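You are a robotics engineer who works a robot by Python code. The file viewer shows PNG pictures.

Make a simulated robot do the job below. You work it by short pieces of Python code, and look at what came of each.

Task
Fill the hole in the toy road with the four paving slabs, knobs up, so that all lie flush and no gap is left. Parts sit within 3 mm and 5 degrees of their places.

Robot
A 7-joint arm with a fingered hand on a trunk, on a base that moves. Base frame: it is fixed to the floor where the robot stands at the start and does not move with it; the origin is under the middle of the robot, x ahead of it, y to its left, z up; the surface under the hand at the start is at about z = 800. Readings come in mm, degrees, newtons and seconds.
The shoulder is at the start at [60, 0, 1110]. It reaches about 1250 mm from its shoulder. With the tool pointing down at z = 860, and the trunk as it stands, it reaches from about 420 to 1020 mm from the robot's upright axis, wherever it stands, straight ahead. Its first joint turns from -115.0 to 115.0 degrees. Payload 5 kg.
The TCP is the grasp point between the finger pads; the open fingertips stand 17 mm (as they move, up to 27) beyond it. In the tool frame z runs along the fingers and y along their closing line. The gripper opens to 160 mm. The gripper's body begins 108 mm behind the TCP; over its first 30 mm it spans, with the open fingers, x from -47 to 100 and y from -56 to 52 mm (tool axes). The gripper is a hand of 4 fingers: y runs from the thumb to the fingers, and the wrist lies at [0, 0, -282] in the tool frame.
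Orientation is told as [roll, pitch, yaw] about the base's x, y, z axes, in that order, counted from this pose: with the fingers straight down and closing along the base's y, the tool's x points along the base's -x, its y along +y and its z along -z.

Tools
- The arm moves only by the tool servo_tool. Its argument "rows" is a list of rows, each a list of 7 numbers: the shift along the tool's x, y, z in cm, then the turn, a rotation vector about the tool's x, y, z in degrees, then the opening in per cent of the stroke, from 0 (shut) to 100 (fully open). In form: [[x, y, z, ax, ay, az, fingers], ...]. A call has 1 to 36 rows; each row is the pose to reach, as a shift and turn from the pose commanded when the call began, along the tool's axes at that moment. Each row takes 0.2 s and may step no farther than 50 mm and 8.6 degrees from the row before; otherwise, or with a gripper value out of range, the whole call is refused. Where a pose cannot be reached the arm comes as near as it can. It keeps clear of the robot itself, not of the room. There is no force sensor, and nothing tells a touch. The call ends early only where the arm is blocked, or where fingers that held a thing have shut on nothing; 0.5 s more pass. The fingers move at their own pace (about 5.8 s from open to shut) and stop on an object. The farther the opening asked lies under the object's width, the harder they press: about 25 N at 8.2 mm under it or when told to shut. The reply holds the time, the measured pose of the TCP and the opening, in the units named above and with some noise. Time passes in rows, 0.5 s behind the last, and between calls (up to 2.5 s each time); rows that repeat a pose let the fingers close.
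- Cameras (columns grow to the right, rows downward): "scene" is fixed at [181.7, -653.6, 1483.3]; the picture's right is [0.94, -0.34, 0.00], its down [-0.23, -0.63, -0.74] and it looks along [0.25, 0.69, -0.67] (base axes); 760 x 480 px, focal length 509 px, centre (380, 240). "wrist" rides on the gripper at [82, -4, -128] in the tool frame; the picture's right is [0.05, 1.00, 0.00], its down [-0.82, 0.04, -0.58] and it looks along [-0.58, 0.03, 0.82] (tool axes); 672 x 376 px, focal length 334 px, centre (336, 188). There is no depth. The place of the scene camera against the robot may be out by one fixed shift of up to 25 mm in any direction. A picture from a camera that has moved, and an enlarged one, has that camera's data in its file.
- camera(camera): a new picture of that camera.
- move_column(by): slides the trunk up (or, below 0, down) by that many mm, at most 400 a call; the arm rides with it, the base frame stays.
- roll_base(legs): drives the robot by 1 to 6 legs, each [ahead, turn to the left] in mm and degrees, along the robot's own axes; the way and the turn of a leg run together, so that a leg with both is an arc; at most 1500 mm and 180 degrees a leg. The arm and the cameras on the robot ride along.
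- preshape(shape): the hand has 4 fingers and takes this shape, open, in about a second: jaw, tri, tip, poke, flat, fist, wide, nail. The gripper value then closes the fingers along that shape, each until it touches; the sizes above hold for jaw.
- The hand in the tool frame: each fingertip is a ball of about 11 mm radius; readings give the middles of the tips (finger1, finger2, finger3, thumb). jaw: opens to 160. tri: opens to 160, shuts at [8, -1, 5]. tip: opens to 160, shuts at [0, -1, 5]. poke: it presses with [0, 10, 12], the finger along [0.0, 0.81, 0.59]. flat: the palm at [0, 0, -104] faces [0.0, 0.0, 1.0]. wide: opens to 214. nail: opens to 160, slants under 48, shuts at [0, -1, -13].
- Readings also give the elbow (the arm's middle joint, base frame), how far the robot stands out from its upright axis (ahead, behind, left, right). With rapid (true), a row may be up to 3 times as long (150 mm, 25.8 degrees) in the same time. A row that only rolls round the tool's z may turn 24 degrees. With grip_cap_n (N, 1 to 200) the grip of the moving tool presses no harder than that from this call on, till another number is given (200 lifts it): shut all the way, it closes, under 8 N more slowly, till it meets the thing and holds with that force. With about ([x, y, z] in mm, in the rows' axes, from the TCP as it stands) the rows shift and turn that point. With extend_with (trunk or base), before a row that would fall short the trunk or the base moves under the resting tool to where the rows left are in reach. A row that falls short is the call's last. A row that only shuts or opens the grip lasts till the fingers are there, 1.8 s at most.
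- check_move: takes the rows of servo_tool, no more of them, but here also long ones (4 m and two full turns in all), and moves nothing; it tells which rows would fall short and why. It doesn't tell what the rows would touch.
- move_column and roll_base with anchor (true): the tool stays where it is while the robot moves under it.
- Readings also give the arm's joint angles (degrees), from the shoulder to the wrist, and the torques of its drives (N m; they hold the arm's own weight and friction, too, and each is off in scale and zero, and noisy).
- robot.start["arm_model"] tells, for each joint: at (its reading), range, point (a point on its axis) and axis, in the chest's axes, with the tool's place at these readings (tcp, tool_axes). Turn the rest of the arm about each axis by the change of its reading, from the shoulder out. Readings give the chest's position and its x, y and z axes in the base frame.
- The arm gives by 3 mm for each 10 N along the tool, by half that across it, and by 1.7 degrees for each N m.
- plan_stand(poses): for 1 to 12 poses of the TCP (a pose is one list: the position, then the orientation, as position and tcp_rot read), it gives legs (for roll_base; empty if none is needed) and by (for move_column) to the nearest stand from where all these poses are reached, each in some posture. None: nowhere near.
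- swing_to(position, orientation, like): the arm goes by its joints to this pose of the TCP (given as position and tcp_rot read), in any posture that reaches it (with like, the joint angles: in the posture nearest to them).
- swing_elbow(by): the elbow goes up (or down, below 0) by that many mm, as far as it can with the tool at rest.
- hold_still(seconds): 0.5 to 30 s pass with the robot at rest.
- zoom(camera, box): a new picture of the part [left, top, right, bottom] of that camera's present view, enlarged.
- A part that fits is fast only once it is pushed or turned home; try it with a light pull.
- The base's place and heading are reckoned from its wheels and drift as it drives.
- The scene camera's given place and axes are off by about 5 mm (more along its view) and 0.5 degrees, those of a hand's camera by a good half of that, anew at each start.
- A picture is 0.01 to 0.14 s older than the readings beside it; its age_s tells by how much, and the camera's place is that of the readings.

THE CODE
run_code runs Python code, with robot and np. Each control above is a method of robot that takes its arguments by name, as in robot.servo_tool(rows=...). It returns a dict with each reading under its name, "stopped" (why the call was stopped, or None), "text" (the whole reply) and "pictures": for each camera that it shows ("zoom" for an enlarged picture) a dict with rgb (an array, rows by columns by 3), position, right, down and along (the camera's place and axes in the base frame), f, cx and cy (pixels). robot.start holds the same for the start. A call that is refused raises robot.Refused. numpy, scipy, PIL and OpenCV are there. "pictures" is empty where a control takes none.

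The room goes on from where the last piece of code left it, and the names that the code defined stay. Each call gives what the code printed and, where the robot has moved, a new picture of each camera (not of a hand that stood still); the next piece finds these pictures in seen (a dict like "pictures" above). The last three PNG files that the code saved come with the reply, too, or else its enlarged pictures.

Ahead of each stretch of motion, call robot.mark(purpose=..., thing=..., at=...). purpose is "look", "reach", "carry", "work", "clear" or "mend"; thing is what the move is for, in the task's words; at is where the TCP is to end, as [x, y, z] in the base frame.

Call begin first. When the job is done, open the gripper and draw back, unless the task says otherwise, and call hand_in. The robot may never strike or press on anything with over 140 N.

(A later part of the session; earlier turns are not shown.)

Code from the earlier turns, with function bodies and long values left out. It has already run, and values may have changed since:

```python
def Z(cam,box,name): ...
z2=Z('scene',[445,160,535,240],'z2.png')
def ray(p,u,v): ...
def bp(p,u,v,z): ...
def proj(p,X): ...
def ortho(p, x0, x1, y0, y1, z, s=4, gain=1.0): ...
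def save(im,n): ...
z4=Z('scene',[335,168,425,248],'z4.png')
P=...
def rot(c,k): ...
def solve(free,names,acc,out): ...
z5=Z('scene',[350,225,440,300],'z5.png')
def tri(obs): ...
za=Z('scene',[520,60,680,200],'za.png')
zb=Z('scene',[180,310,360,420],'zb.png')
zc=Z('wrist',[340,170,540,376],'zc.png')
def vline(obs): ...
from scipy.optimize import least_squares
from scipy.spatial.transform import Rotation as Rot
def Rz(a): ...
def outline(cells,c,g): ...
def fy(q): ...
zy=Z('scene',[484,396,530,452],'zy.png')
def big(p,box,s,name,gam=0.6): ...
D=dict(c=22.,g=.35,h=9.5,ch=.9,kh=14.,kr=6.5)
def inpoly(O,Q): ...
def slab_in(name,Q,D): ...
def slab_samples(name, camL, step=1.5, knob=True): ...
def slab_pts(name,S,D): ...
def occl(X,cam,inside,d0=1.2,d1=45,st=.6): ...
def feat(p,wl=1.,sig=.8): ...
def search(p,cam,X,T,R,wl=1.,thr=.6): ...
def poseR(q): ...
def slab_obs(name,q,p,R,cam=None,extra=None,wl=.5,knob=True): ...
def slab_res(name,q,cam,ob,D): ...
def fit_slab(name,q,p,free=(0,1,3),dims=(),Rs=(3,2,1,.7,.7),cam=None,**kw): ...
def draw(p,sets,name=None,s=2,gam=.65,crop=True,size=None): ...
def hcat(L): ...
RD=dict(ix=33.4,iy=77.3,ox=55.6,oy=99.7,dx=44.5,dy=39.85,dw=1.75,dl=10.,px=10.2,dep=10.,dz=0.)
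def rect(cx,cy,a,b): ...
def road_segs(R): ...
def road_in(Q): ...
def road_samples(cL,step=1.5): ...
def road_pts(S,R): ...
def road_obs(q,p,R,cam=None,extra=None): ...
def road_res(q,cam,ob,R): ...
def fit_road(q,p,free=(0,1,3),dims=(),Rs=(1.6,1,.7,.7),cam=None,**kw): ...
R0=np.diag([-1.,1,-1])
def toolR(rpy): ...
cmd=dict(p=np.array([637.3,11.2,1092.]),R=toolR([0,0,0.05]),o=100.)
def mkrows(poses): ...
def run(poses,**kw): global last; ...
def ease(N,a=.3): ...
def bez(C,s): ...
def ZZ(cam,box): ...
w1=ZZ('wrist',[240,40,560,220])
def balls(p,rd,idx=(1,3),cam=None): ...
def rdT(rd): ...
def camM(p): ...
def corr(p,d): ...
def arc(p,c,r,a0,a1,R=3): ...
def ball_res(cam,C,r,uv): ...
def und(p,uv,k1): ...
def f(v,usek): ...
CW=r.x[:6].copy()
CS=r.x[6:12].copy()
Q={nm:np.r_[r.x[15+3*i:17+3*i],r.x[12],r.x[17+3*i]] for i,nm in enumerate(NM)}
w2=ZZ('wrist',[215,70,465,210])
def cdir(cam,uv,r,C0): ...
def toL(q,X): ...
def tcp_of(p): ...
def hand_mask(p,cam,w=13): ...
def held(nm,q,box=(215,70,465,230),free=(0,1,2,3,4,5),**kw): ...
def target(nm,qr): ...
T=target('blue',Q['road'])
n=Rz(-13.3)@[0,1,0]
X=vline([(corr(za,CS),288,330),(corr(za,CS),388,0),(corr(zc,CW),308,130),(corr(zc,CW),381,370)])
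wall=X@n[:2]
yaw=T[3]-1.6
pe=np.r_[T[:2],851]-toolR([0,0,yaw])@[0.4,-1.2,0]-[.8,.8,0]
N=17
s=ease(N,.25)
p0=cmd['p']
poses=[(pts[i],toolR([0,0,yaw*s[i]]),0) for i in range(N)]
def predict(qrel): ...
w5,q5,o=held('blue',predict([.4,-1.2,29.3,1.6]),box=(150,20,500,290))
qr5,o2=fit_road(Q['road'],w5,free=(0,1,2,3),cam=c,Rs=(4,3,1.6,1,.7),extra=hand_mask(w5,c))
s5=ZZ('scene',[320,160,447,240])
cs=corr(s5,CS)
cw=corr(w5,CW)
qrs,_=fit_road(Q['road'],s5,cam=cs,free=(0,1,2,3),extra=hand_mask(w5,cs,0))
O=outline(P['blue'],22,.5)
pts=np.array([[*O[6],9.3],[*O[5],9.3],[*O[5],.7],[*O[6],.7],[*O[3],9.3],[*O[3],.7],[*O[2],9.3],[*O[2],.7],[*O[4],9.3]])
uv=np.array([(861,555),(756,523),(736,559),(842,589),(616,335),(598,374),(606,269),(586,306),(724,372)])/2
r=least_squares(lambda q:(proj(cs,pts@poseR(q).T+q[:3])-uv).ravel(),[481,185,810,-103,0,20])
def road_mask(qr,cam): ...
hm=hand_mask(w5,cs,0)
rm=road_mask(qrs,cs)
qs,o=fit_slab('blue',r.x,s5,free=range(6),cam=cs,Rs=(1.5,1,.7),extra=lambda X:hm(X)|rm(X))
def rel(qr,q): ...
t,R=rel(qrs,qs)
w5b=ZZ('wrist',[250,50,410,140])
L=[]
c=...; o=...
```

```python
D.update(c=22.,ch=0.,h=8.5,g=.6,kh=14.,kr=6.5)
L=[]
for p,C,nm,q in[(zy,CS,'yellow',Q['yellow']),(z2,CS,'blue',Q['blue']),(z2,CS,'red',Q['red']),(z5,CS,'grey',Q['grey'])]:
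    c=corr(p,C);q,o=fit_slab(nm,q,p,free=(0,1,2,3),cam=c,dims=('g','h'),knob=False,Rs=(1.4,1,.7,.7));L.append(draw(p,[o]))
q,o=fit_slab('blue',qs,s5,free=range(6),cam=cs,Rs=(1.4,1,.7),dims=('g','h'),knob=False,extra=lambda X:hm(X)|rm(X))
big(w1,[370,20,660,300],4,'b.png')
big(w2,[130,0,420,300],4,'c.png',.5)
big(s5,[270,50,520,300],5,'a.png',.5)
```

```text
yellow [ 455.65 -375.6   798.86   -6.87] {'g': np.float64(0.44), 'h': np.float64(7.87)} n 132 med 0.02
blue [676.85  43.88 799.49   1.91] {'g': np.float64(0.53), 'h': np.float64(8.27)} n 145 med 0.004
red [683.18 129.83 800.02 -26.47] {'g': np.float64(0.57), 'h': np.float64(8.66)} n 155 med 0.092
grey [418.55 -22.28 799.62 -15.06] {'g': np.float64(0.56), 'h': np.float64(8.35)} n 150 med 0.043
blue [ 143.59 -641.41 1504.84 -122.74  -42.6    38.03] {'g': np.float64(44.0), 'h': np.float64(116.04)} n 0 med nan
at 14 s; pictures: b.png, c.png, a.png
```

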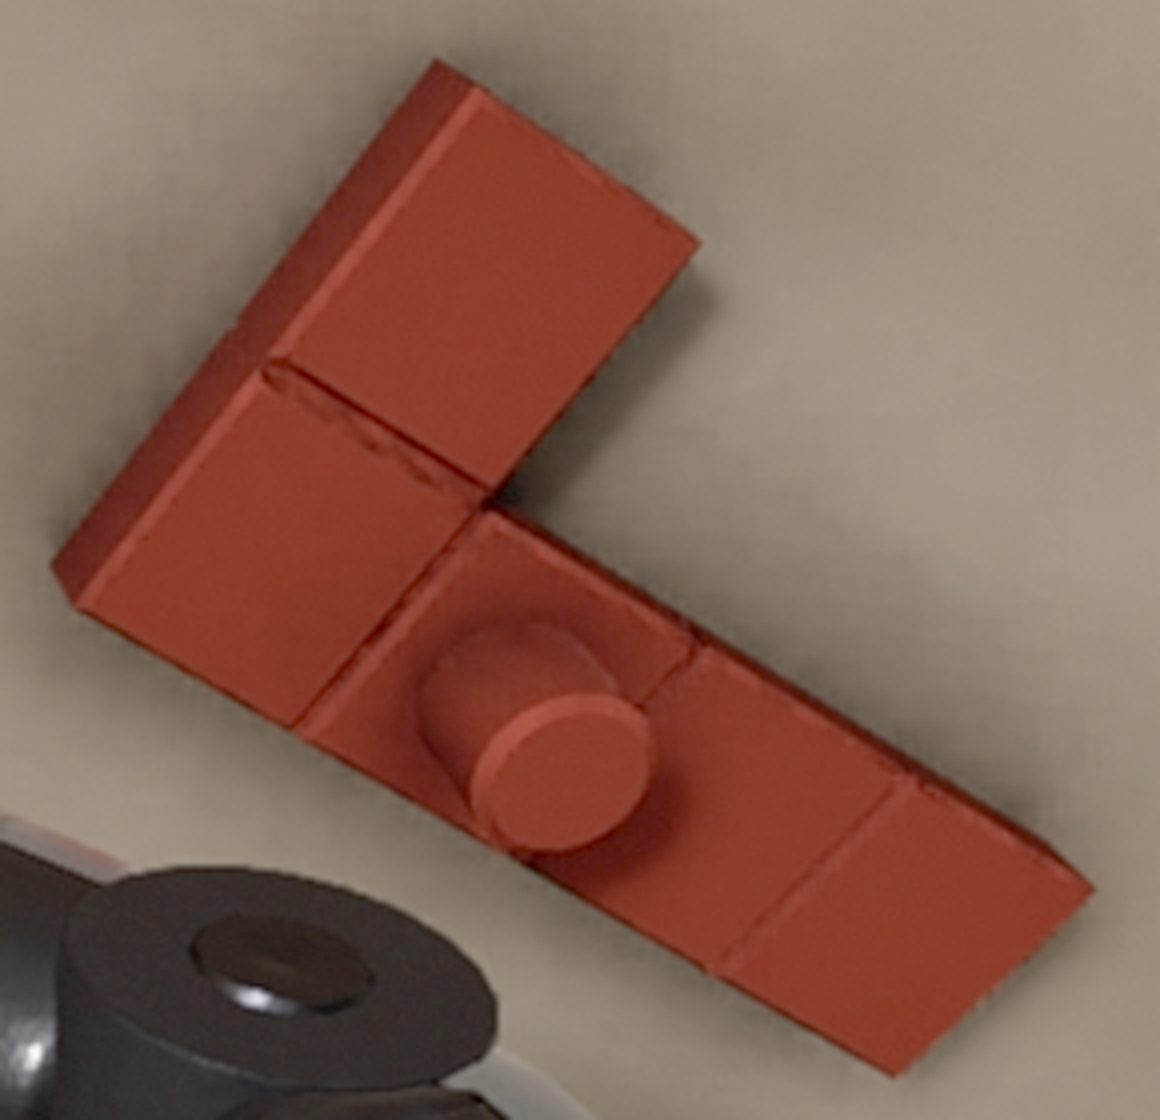

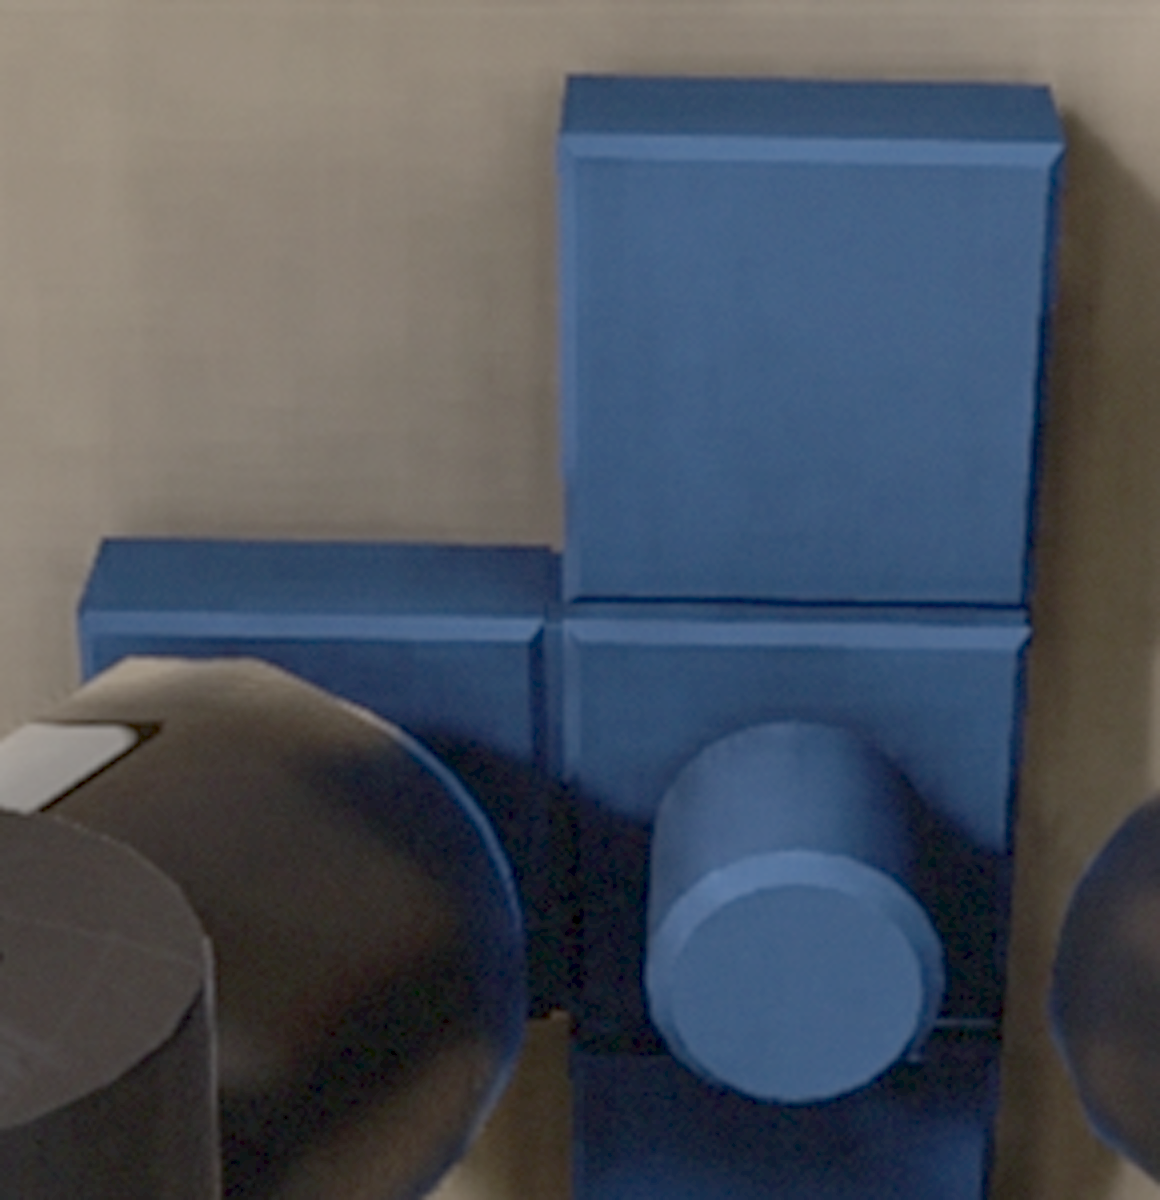

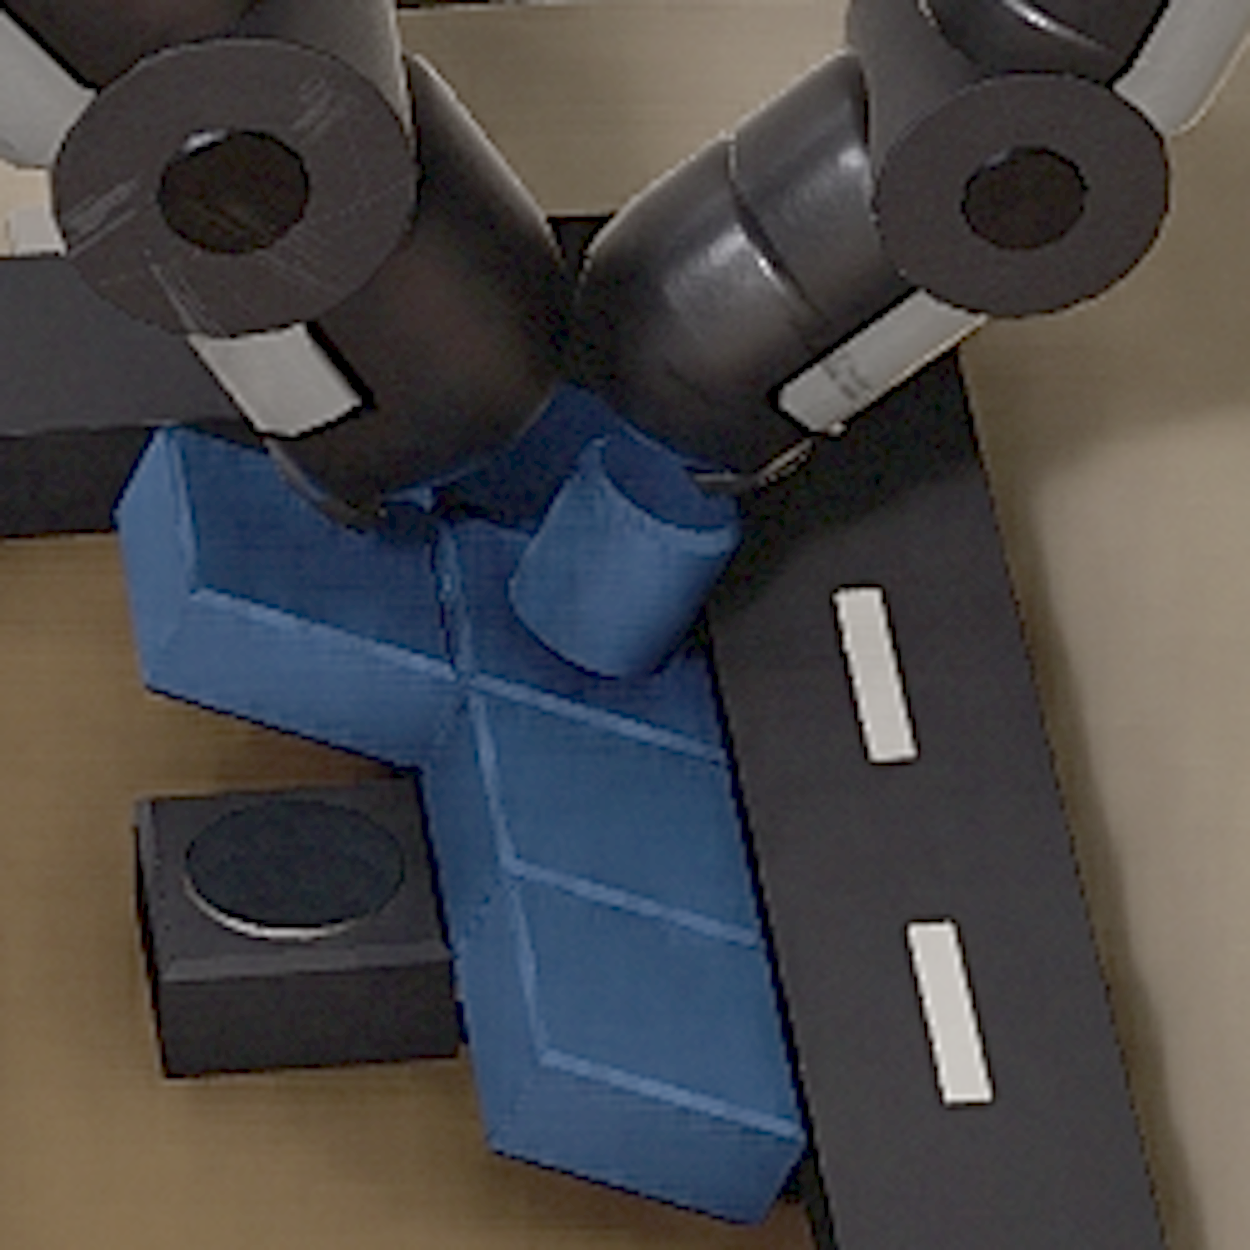

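```python
D.update(c=22.,g=.5,h=10.,ch=1.,kh=14.,kr=6.5)
def slab_res(name,q,cam,ob,D):
    S,uv,nn=ob;X,_=slab_pts(name,S,D);Xw=X@poseR(q).T+q[:3]
    return ((proj(cam,Xw)-uv)*nn).sum(1)*(cam['position'][2]-812)/.75/cam['f']
def road_res(q,cam,ob,R):
    S,uv,nn=ob;Xw=road_pts(S,R)[0]@poseR(q).T+q[:3]
    return ((proj(cam,Xw)-uv)*nn).sum(1)*(cam['position'][2]-812)/.75/cam['f']
def incam(cam,qr):
    R=poseR(qr);return dict(position=toL(qr,cam['position']),right=cam['right']@R,down=cam['down']@R,along=cam['along']@R,f=cam['f'],cx=cam['cx'],cy=cam['cy'])
# road sizes from the two opposite views
hw=hand_mask(w5,cw,0)
qa=np.r_[qr5,0,0];qb=np.r_[qrs,0,0];cz=corr(z4,CS);dm=('ix','iy','ox','oy','dx','dw','dl','px','dep','dz')
for it in range(3):
    oa=road_obs(qa,w5,.8,cw,hw);ob=road_obs(qb,z4,.8,cz)
    r=least_squares(lambda v:np.r_[road_res(v[:6],cw,oa,{**RD,**dict(zip(dm,v[12:]))}),road_res(v[6:12],cz,ob,{**RD,**dict(zip(dm,v[12:]))}),v[4:6]*.3,v[10:12]*.3],np.r_[qa,qb,[RD[k] for k in dm]],loss='cauchy',f_scale=.15)
    qa,qb=r.x[:6],r.x[6:12];RD.update(zip(dm,r.x[12:]))
print(qa.round(2),qb.round(2),{k:round(float(v),2) for k,v in RD.items()},np.median(abs(r.fun)))
def joint(nm,q,views,Rs=(1.5,1,.7,.7),free=range(6),knob=True):
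    q=np.array(np.r_[q,0,0][:6],float);free=list(free)
    for R in Rs:
        obs=[slab_obs(nm,q,p,R,c,ex,knob=knob) for p,c,ex in views]
        def f(v):
            qq=q.copy();qq[free]=v;return np.concatenate([slab_res(nm,qq,c,o,D) for (p,c,ex),o in zip(views,obs)])
        r=least_squares(f,q[free],loss='cauchy',f_scale=max(.15,R/5));q[free]=r.x
    print(nm,'joint',q.round(2),[len(o[0]) for o in obs],np.median(abs(r.fun)).round(3))
    return q,[(proj(c,slab_pts(nm,o[0],D)[0]@poseR(q).T+q[:3]),o[1]) for (p,c,ex),o in zip(views,obs)]
def view(p,cam,qr,hmask,others={}):
    c=incam(cam,qr);Rq=poseR(qr)
    def ex(X):
        m=occl(X,c['position'],road_in,.5,25)
        if hmask is not None: m|=hmask(X@Rq.T+qr[:3])
        for k,q in others.items(): m|=occl(toL(q,X),toL(q,c['position']),lambda Y:slab_in(k,Y,D),.5,40)
        return m
    return p,c,ex
V=[view(w5,cw,qa,hw),view(w5b,corr(w5b,CW),qa,hw),view(s5,cs,qb,hm)]
qj,os_=joint('blue',[19.2,43,-5,-90,0,25],V)
for z,g in((0,1.5),(1,.5),(9,.5)): O=outline(P['blue'],22,g);print(z,(np.c_[O,np.full(len(O),z)]@poseR(qj).T+qj[:3]).round(1).tolist())
save(hcat([draw(w5,[os_[0]],s=3),draw(s5,[os_[2]],s=4)]),'a.png');draw(w5b,[os_[1]],'b.png',gam=.45,crop=False);
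```

```text
[450.67 148.13 811.48 -13.29  -0.13  -0.28] [451.31 149.03 810.52 -13.34  -0.05  -0.15] {'ix': 33.2, 'iy': 77.08, 'ox': 56.11, 'oy': 100.65, 'dx': 44.48, 'dy': 40.0, 'dw': 1.68, 'dl': 10.27, 'px': 10.61, 'dep': 9.38, 'dz': 0.61} 0.06910175136379651
blue joint [ 19.34  43.52  -5.43 -89.98  -0.67  25.45] [82, 60, 131] 0.044
0 [[10.7, 75.0, -1.7], [10.7, 53.0, -1.4], [-9.1, 53.1, 8.0], [-9.1, 34.1, 8.2], [10.8, 34.0, -1.2], [10.9, -10.0, -0.7], [28.1, -10.0, -8.9], [27.8, 75.0, -9.9]]
1 [[10.2, 76.1, -0.4], [10.3, 54.1, -0.1], [-9.6, 54.1, 9.3], [-9.6, 33.1, 9.6], [10.3, 33.1, 0.1], [10.4, -10.9, 0.6], [29.4, -11.0, -8.4], [29.2, 76.0, -9.4]]
9 [[13.6, 76.1, 6.8], [13.7, 54.1, 7.1], [-6.2, 54.2, 16.5], [-6.1, 33.2, 16.8], [13.8, 33.2, 7.3], [13.9, -10.8, 7.8], [32.8, -10.9, -1.2], [32.6, 76.1, -2.2]]
at 14 s; pictures: a.png, b.png
```

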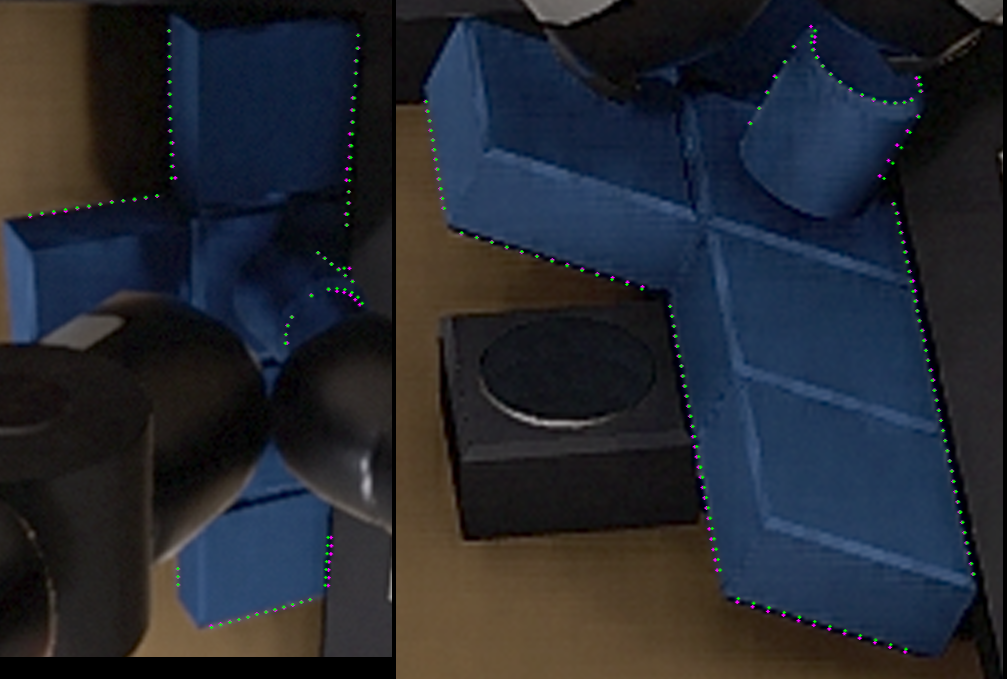

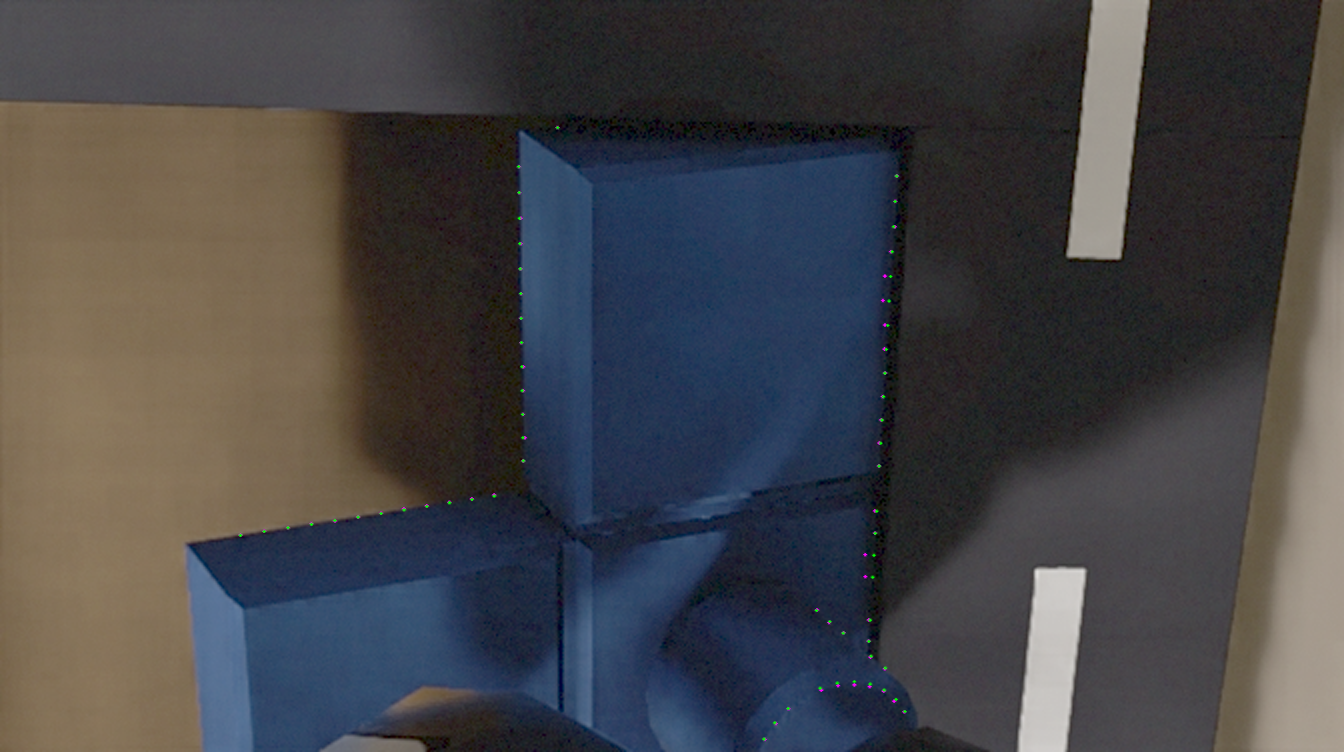

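```python
t,R=tcp_of(w5);print(t,Rot.from_matrix(R@R0).as_euler('xyz',degrees=True))
cmd.update(p=np.array([483.,183.1,850.9]),R=R,o=0)
QR=np.array([450.7,148.2,812.,-13.3])
def W(x,y,z): return QR[:3]+Rz(QR[3])@[x,y,z]
print(toL(QR,cmd['p']))
robot.mark(purpose='mend',thing='blue paving slab',at=W(23.5,18,18.5).round().tolist())
Rm=toolR([0,0,-104])
run([(W(*p),Rm,0) for p in[(23.3,37,39.3),(23.2,28,39),(23,21,36.5),(23,18.3,31),(23,18,26.5),(23.1,18,24),(23.3,18,22),(23.5,18,20),(23.5,18,18.5)]])
s6=ZZ('scene',[320,160,447,240]);draw(s6,[],'b.png',crop=False)
w6=ZZ('wrist',[190,0,480,190]);draw(w6,[],'a.png',crop=False,gam=.5);print(tcp_of(w6)[0])
```

```text
[482.72690726 183.18292639 850.61347643] [  -0.15554828    0.12396252 -104.79954702]
[23.40494176 41.39454917 38.9       ]
cmd [477.71 160.31 830.5 ] [   0.    0. -104.]
{'stopped': None, 'clock': 16.1, 'position': [477.3, 159.1, 833.4], 'tcp_rot': [-0.4, 0.1, -104.0], 'grip_width': 0.4, 'fingertips': [[29.8, 104.6, 0.0], [0.0, 7.5, 4.9], [-30.5, 104.8, -0.7], [0.1, -11.0, 3.3]], 'joint angles': [-25.7, 26.3, -5.5, 135.1, 8.3, 19.2, 26.9], 'joint torques': [-0.18, -23.89, 0.97, -6.46, -0.22, -1.13, 0.22], 'elbow': [295.2, 107.9, 1539.6]}
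[476.05278355 160.32148918 833.23202557]
at 16 s; pictures: scene, wrist, b.png, a.png
```

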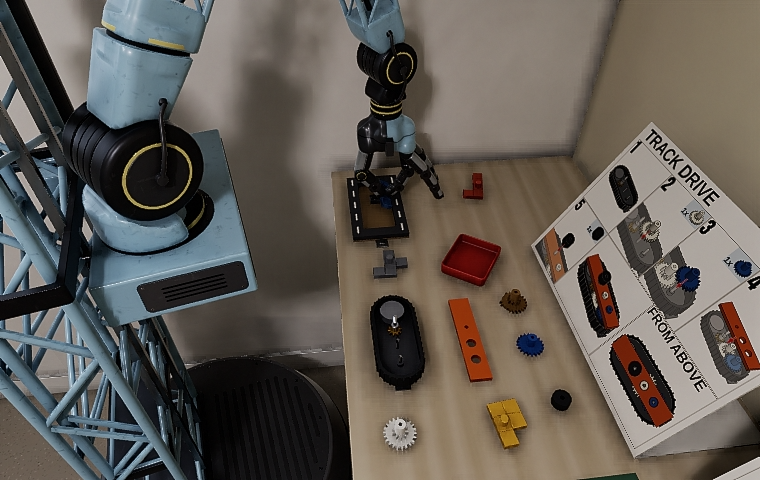

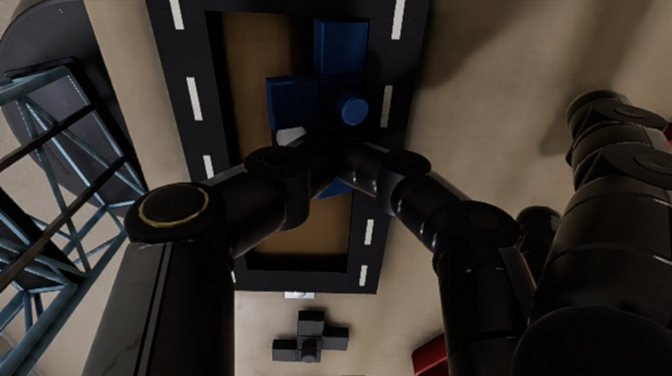

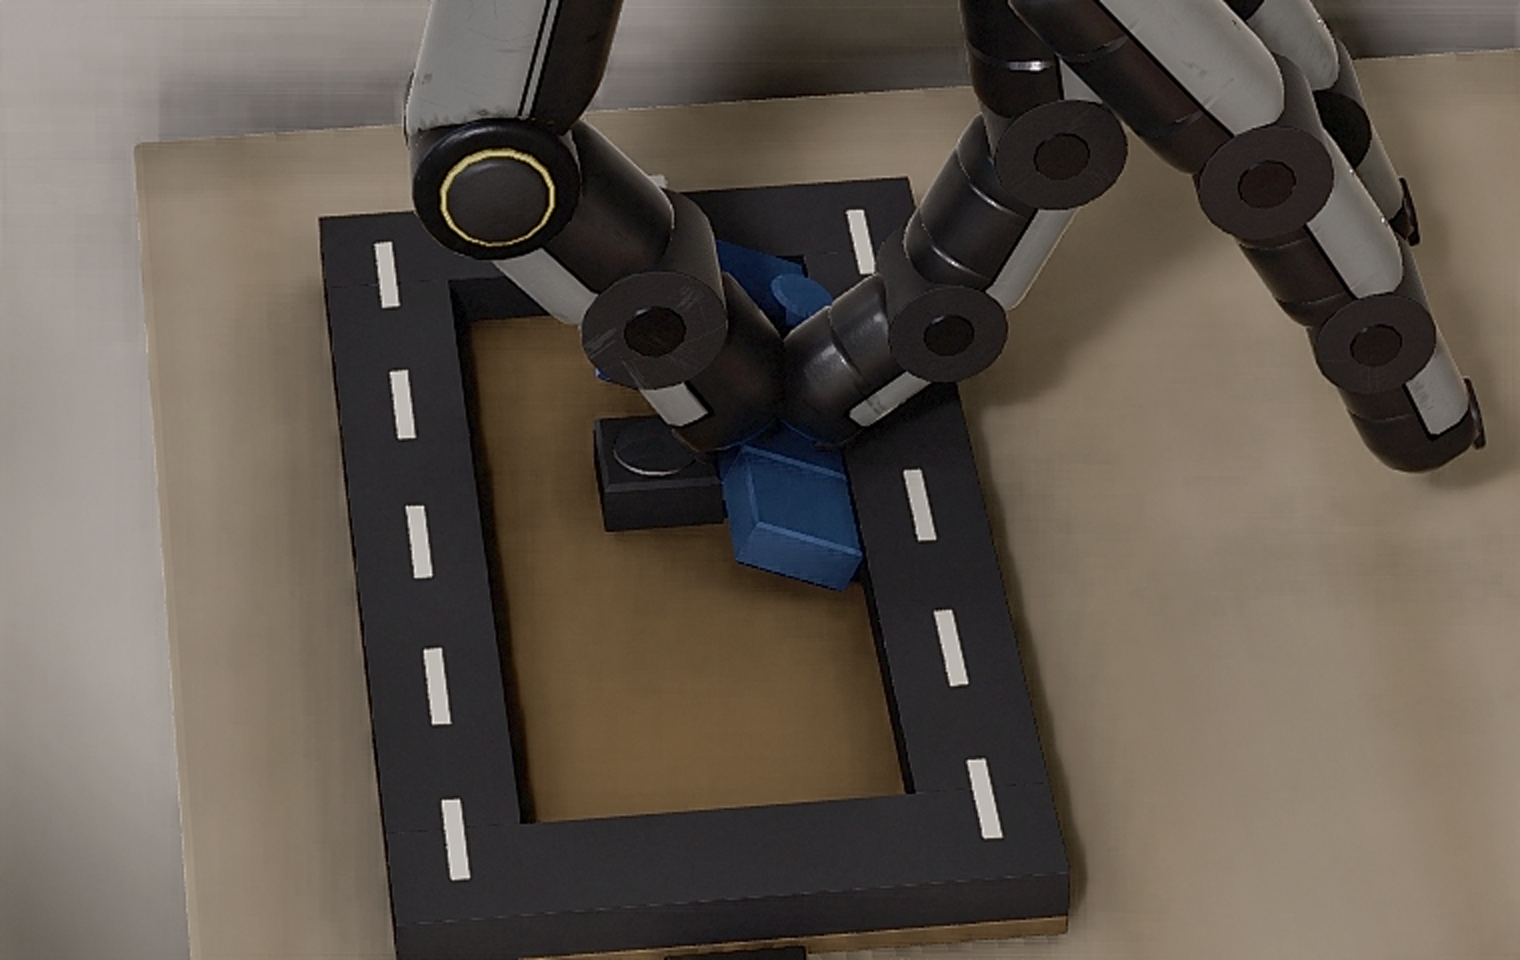

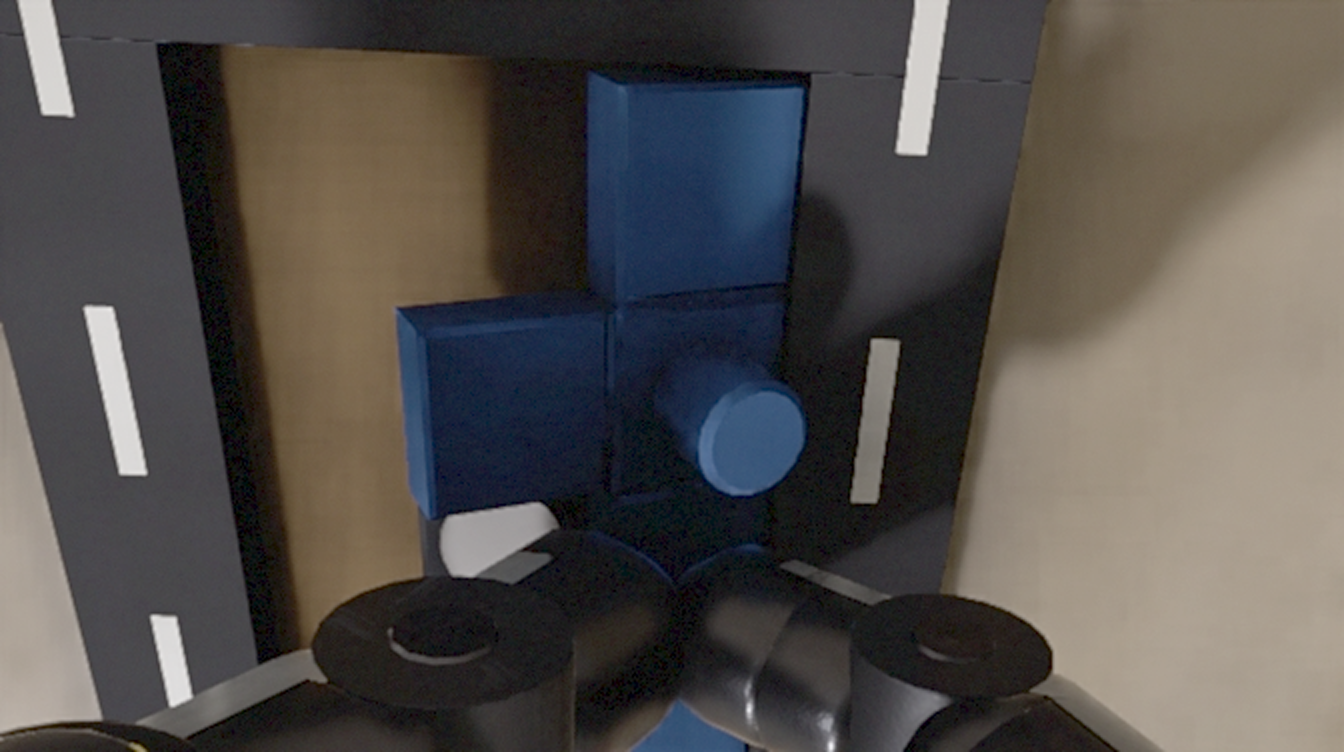

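```python
robot.mark(purpose='mend',thing='blue paving slab',at=W(19,37,26).round().tolist())
path=[(23.3,18,22),(23,18,26),(22.5,18,30),(22,18,33),(21.5,19,35.5),(21,21,37.5),(21,24,39),(21,28,39.5),(21,32,39),(21,35.5,37.5),(21,37,35),(20.8,37,32.5),(20.2,37,30.5),(19.6,37,28.5),(19.2,37,27),(19,37,25.5)]
run([(W(*p),Rm,26) for p in path])
s6=ZZ('scene',[320,160,447,240]);draw(s6,[],'b.png',crop=False)
w6=ZZ('wrist',[190,20,480,230]);draw(w6,[],'a.png',crop=False,gam=.5);print(toL(QR,tcp_of(w6)[0]))
```

```text
cmd [477.7  179.84 837.5 ] [   0.    0. -104.]
{'stopped': None, 'clock': 19.9, 'position': [476.4, 178.8, 838.0], 'tcp_rot': [-0.3, 0.0, -104.0], 'grip_width': 43.6, 'fingertips': [[30.1, 124.6, -14.8], [-0.3, 31.3, 6.3], [-29.8, 125.8, -15.4], [-0.8, -33.9, 3.5]], 'joint angles': [-28.3, 26.2, -5.8, 134.1, 8.2, 20.2, 29.3], 'joint torques': [-1.12, -27.41, 1.1, -6.66, -0.2, -0.78, 0.27], 'elbow': [288.6, 118.1, 1539.3]}
[17.1846654  38.1011869  26.71059865]
at 20 s; pictures: scene, wrist, b.png, a.png
```

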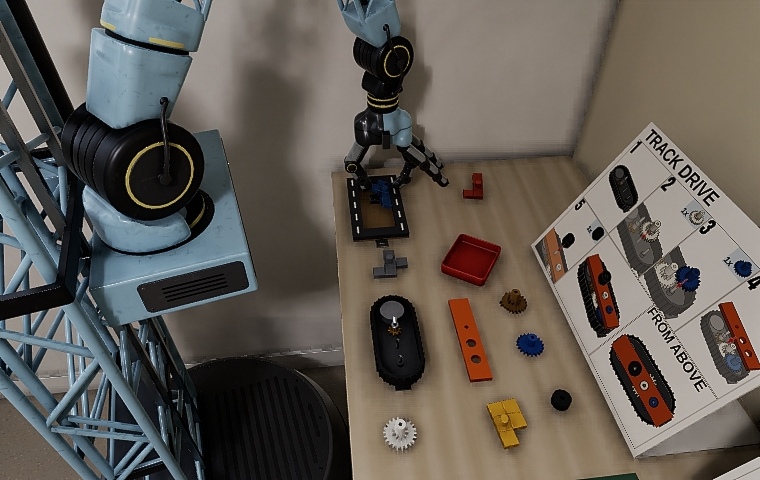

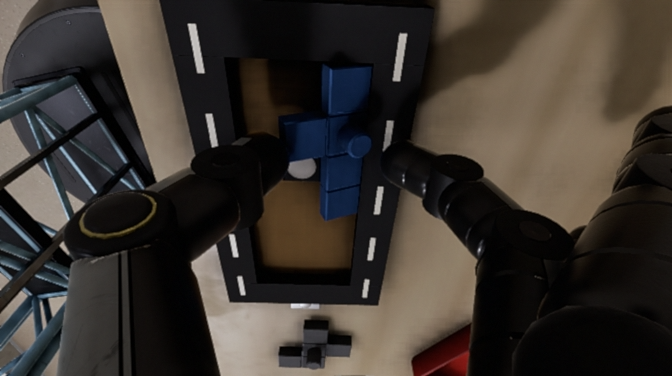

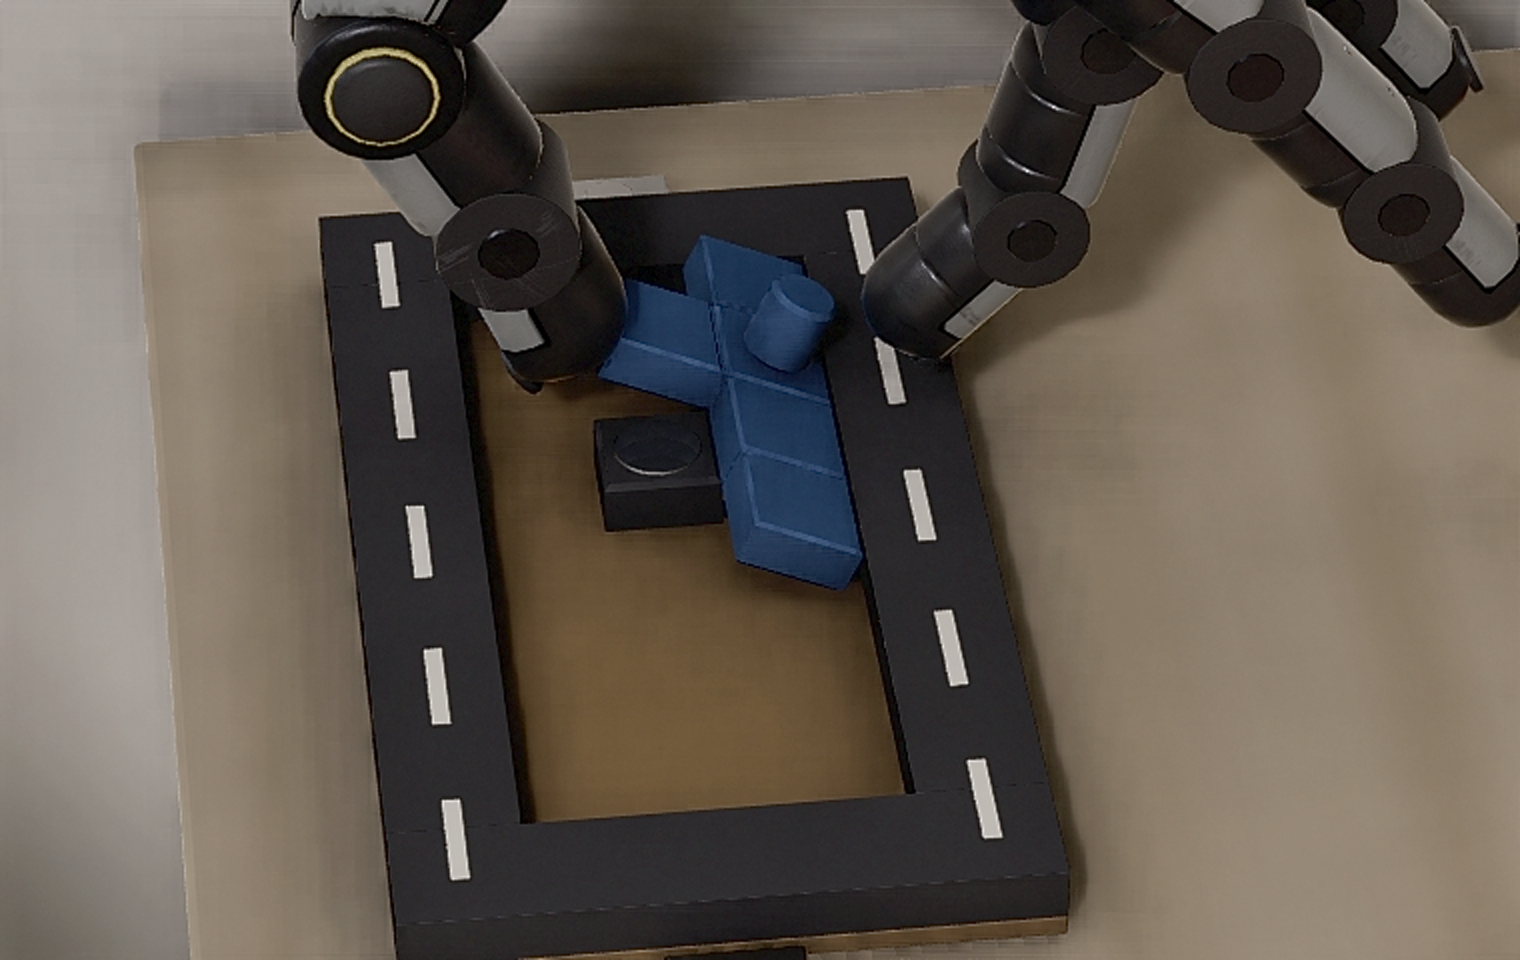

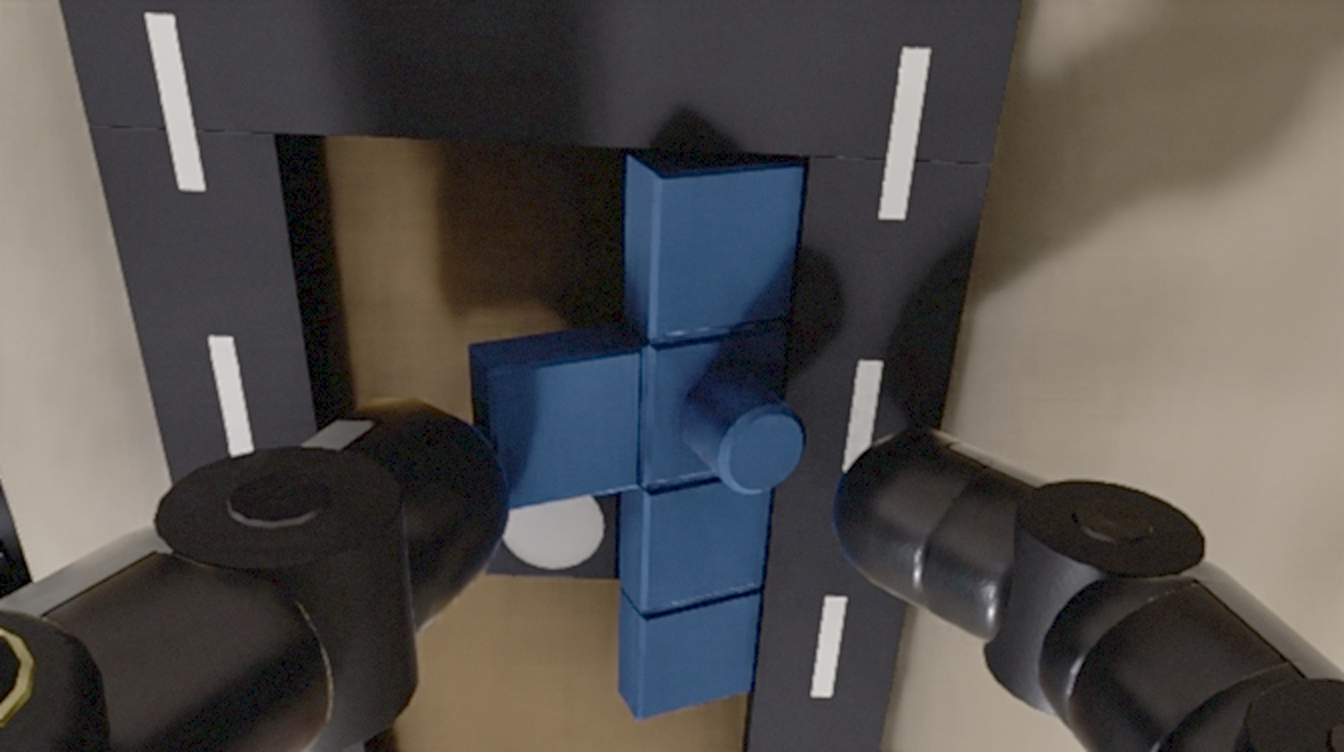

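```python
robot.mark(purpose='mend',thing='blue paving slab',at=W(23,37,26).round().tolist())
path=[(18.5,37,29),(20,37,33.5),(24,37,36),(27,37,35.5),(27.2,37,33.5),(26.3,37,31.5),(25.1,37,29.5),(24,37,27.5),(23.2,37,25.5)]
run([(W(*p),Rm,26) for p in path])
s6=ZZ('scene',[320,160,447,240]);draw(s6,[],'b.png',crop=False)
w6=ZZ('wrist',[190,20,480,230]);draw(w6,[],'a.png',crop=False,gam=.5);print(toL(QR,tcp_of(w6)[0]))
```

```text
cmd [481.79 178.87 837.5 ] [   0.    0. -104.]
{'stopped': None, 'clock': 22.1, 'position': [479.3, 177.7, 839.1], 'tcp_rot': [-0.5, 0.0, -103.9], 'grip_width': 42.9, 'fingertips': [[30.1, 124.6, -14.8], [-0.3, 31.3, 6.3], [-29.8, 125.8, -15.4], [0.2, -36.0, 4.6]], 'joint angles': [-27.9, 26.2, -5.7, 133.7, 8.2, 20.7, 29.0], 'joint torques': [0.5, -27.51, -0.43, -8.62, -0.42, -1.77, 0.3], 'elbow': [291.3, 116.4, 1537.8]}
[20.63625267 36.88147992 27.69249552]
at 22 s; pictures: scene, wrist, b.png, a.png
```

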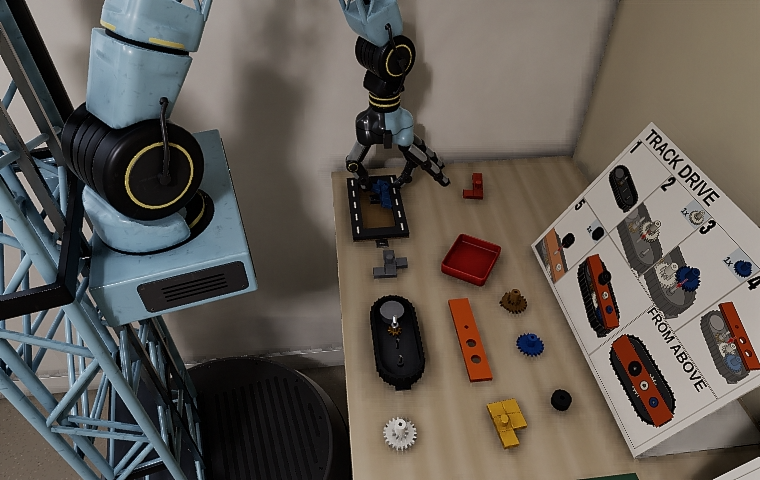

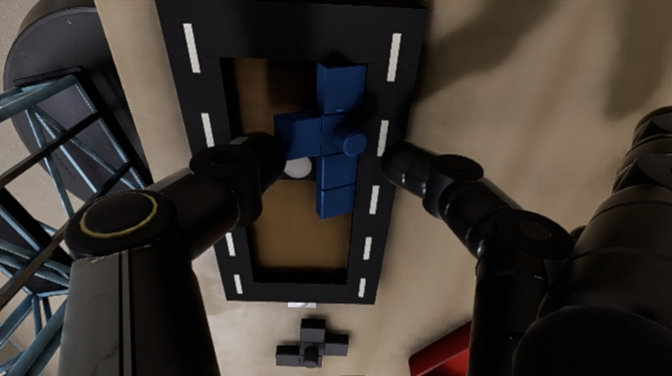

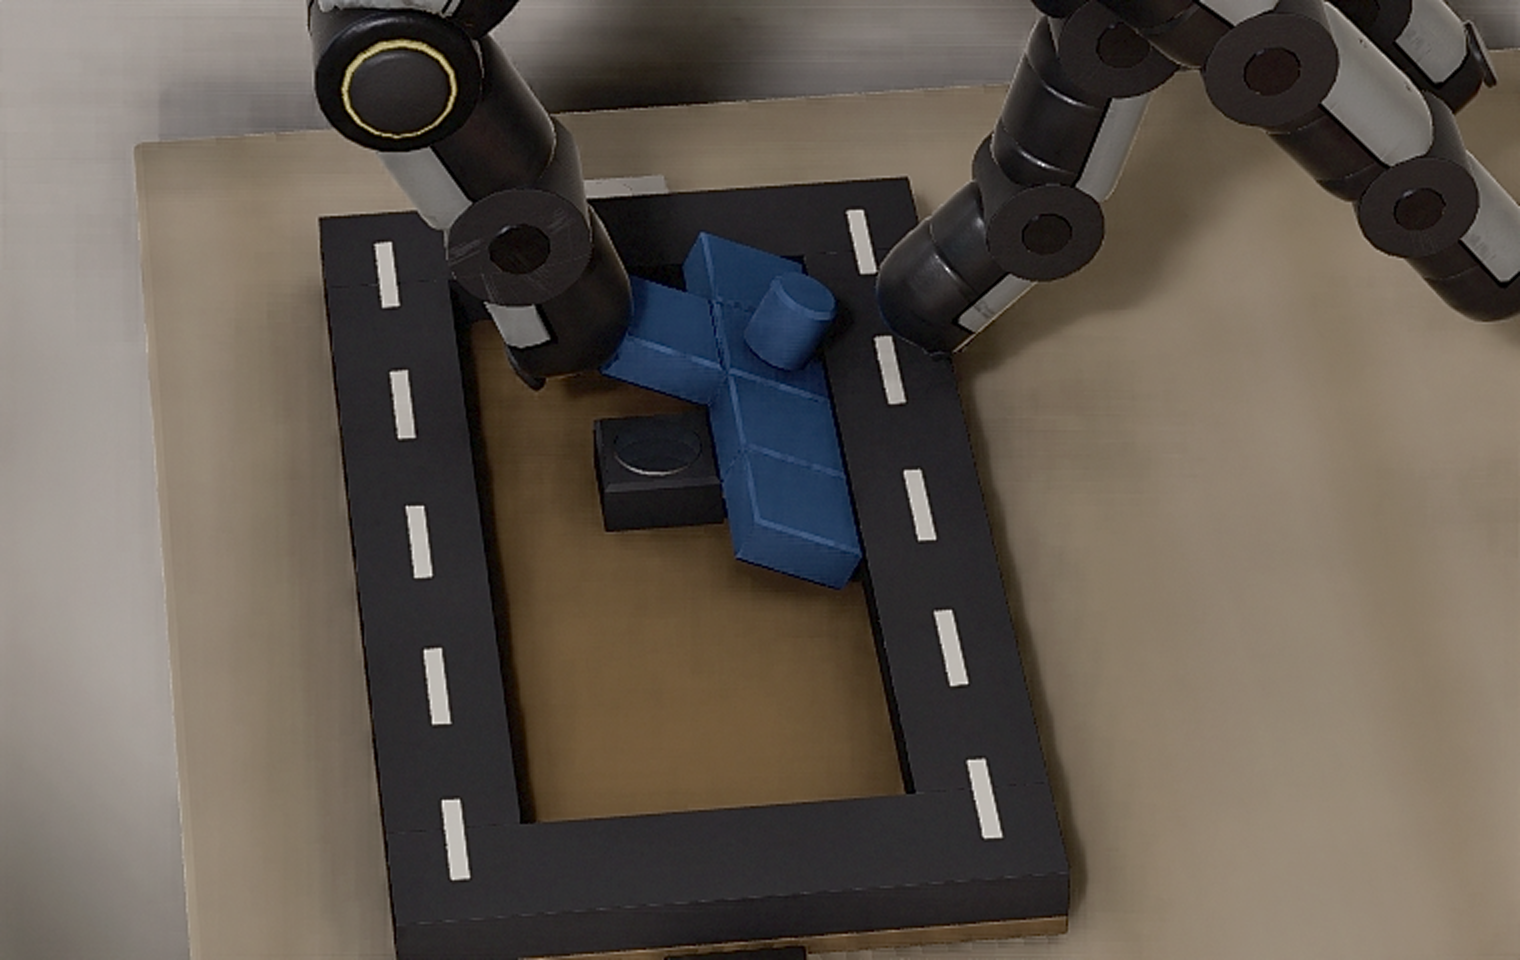

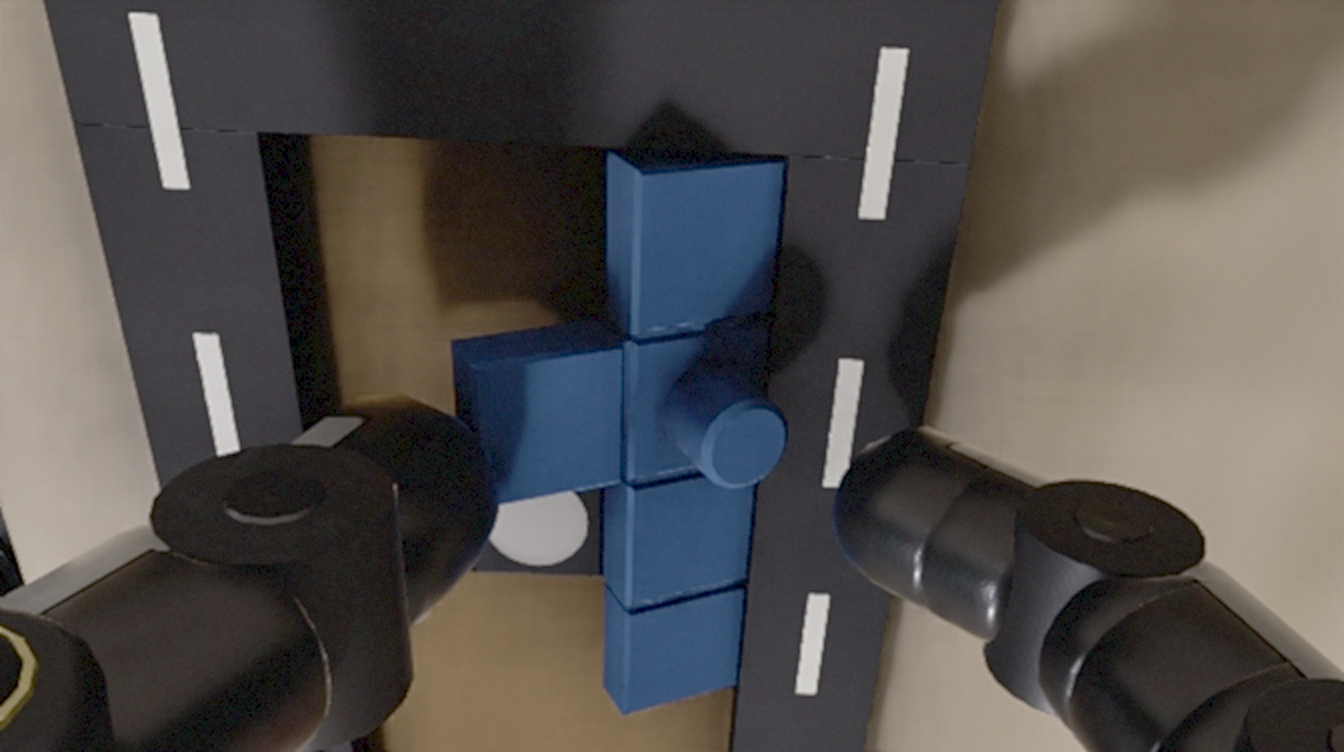

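```python
nR=Rz(QR[3])@[0,1,0]
def RR(rho): return Rot.from_rotvec(-rho*nR,degrees=True).as_matrix()@toolR([0,0,-103.3])
robot.mark(purpose='mend',thing='blue paving slab',at=W(15.1,44,21.6).round().tolist())
path=[(18,37,26.5,0),(15,38.5,26,-1.5),(14.5,42,24.5,-3.5),(14.8,43.7,22.5,-5.3),(15.1,44,21.6,-6)]
run([(W(*p[:3]),RR(p[3]),29) for p in path])
w6=ZZ('wrist',[190,20,480,230]);draw(w6,[],'a.png',crop=False,gam=.5);print(toL(QR,tcp_of(w6)[0]))
s6=ZZ('scene',[320,160,447,240]);draw(s6,[],'b.png',crop=False)
```

```text
cmd [475.52 187.55 833.6 ] [  -6.     0.  -103.3]
{'stopped': None, 'clock': 23.6, 'position': [474.7, 185.1, 835.2], 'tcp_rot': [-5.7, 0.0, -103.2], 'grip_width': 47.0, 'fingertips': [[30.1, 124.6, -14.8], [-0.3, 33.1, 6.2], [-29.8, 125.8, -15.4], [-0.4, -34.4, 3.9]], 'joint angles': [-24.3, 28.0, -2.5, 131.0, 10.3, 26.1, 25.9], 'joint torques': [-2.23, -26.65, 2.85, -5.23, 0.02, 0.1, 0.28], 'elbow': [309.9, 111.5, 1530.5]}
[16.19470663 43.26101104 23.61248718]
at 24 s; pictures: scene, wrist, a.png, b.png
```

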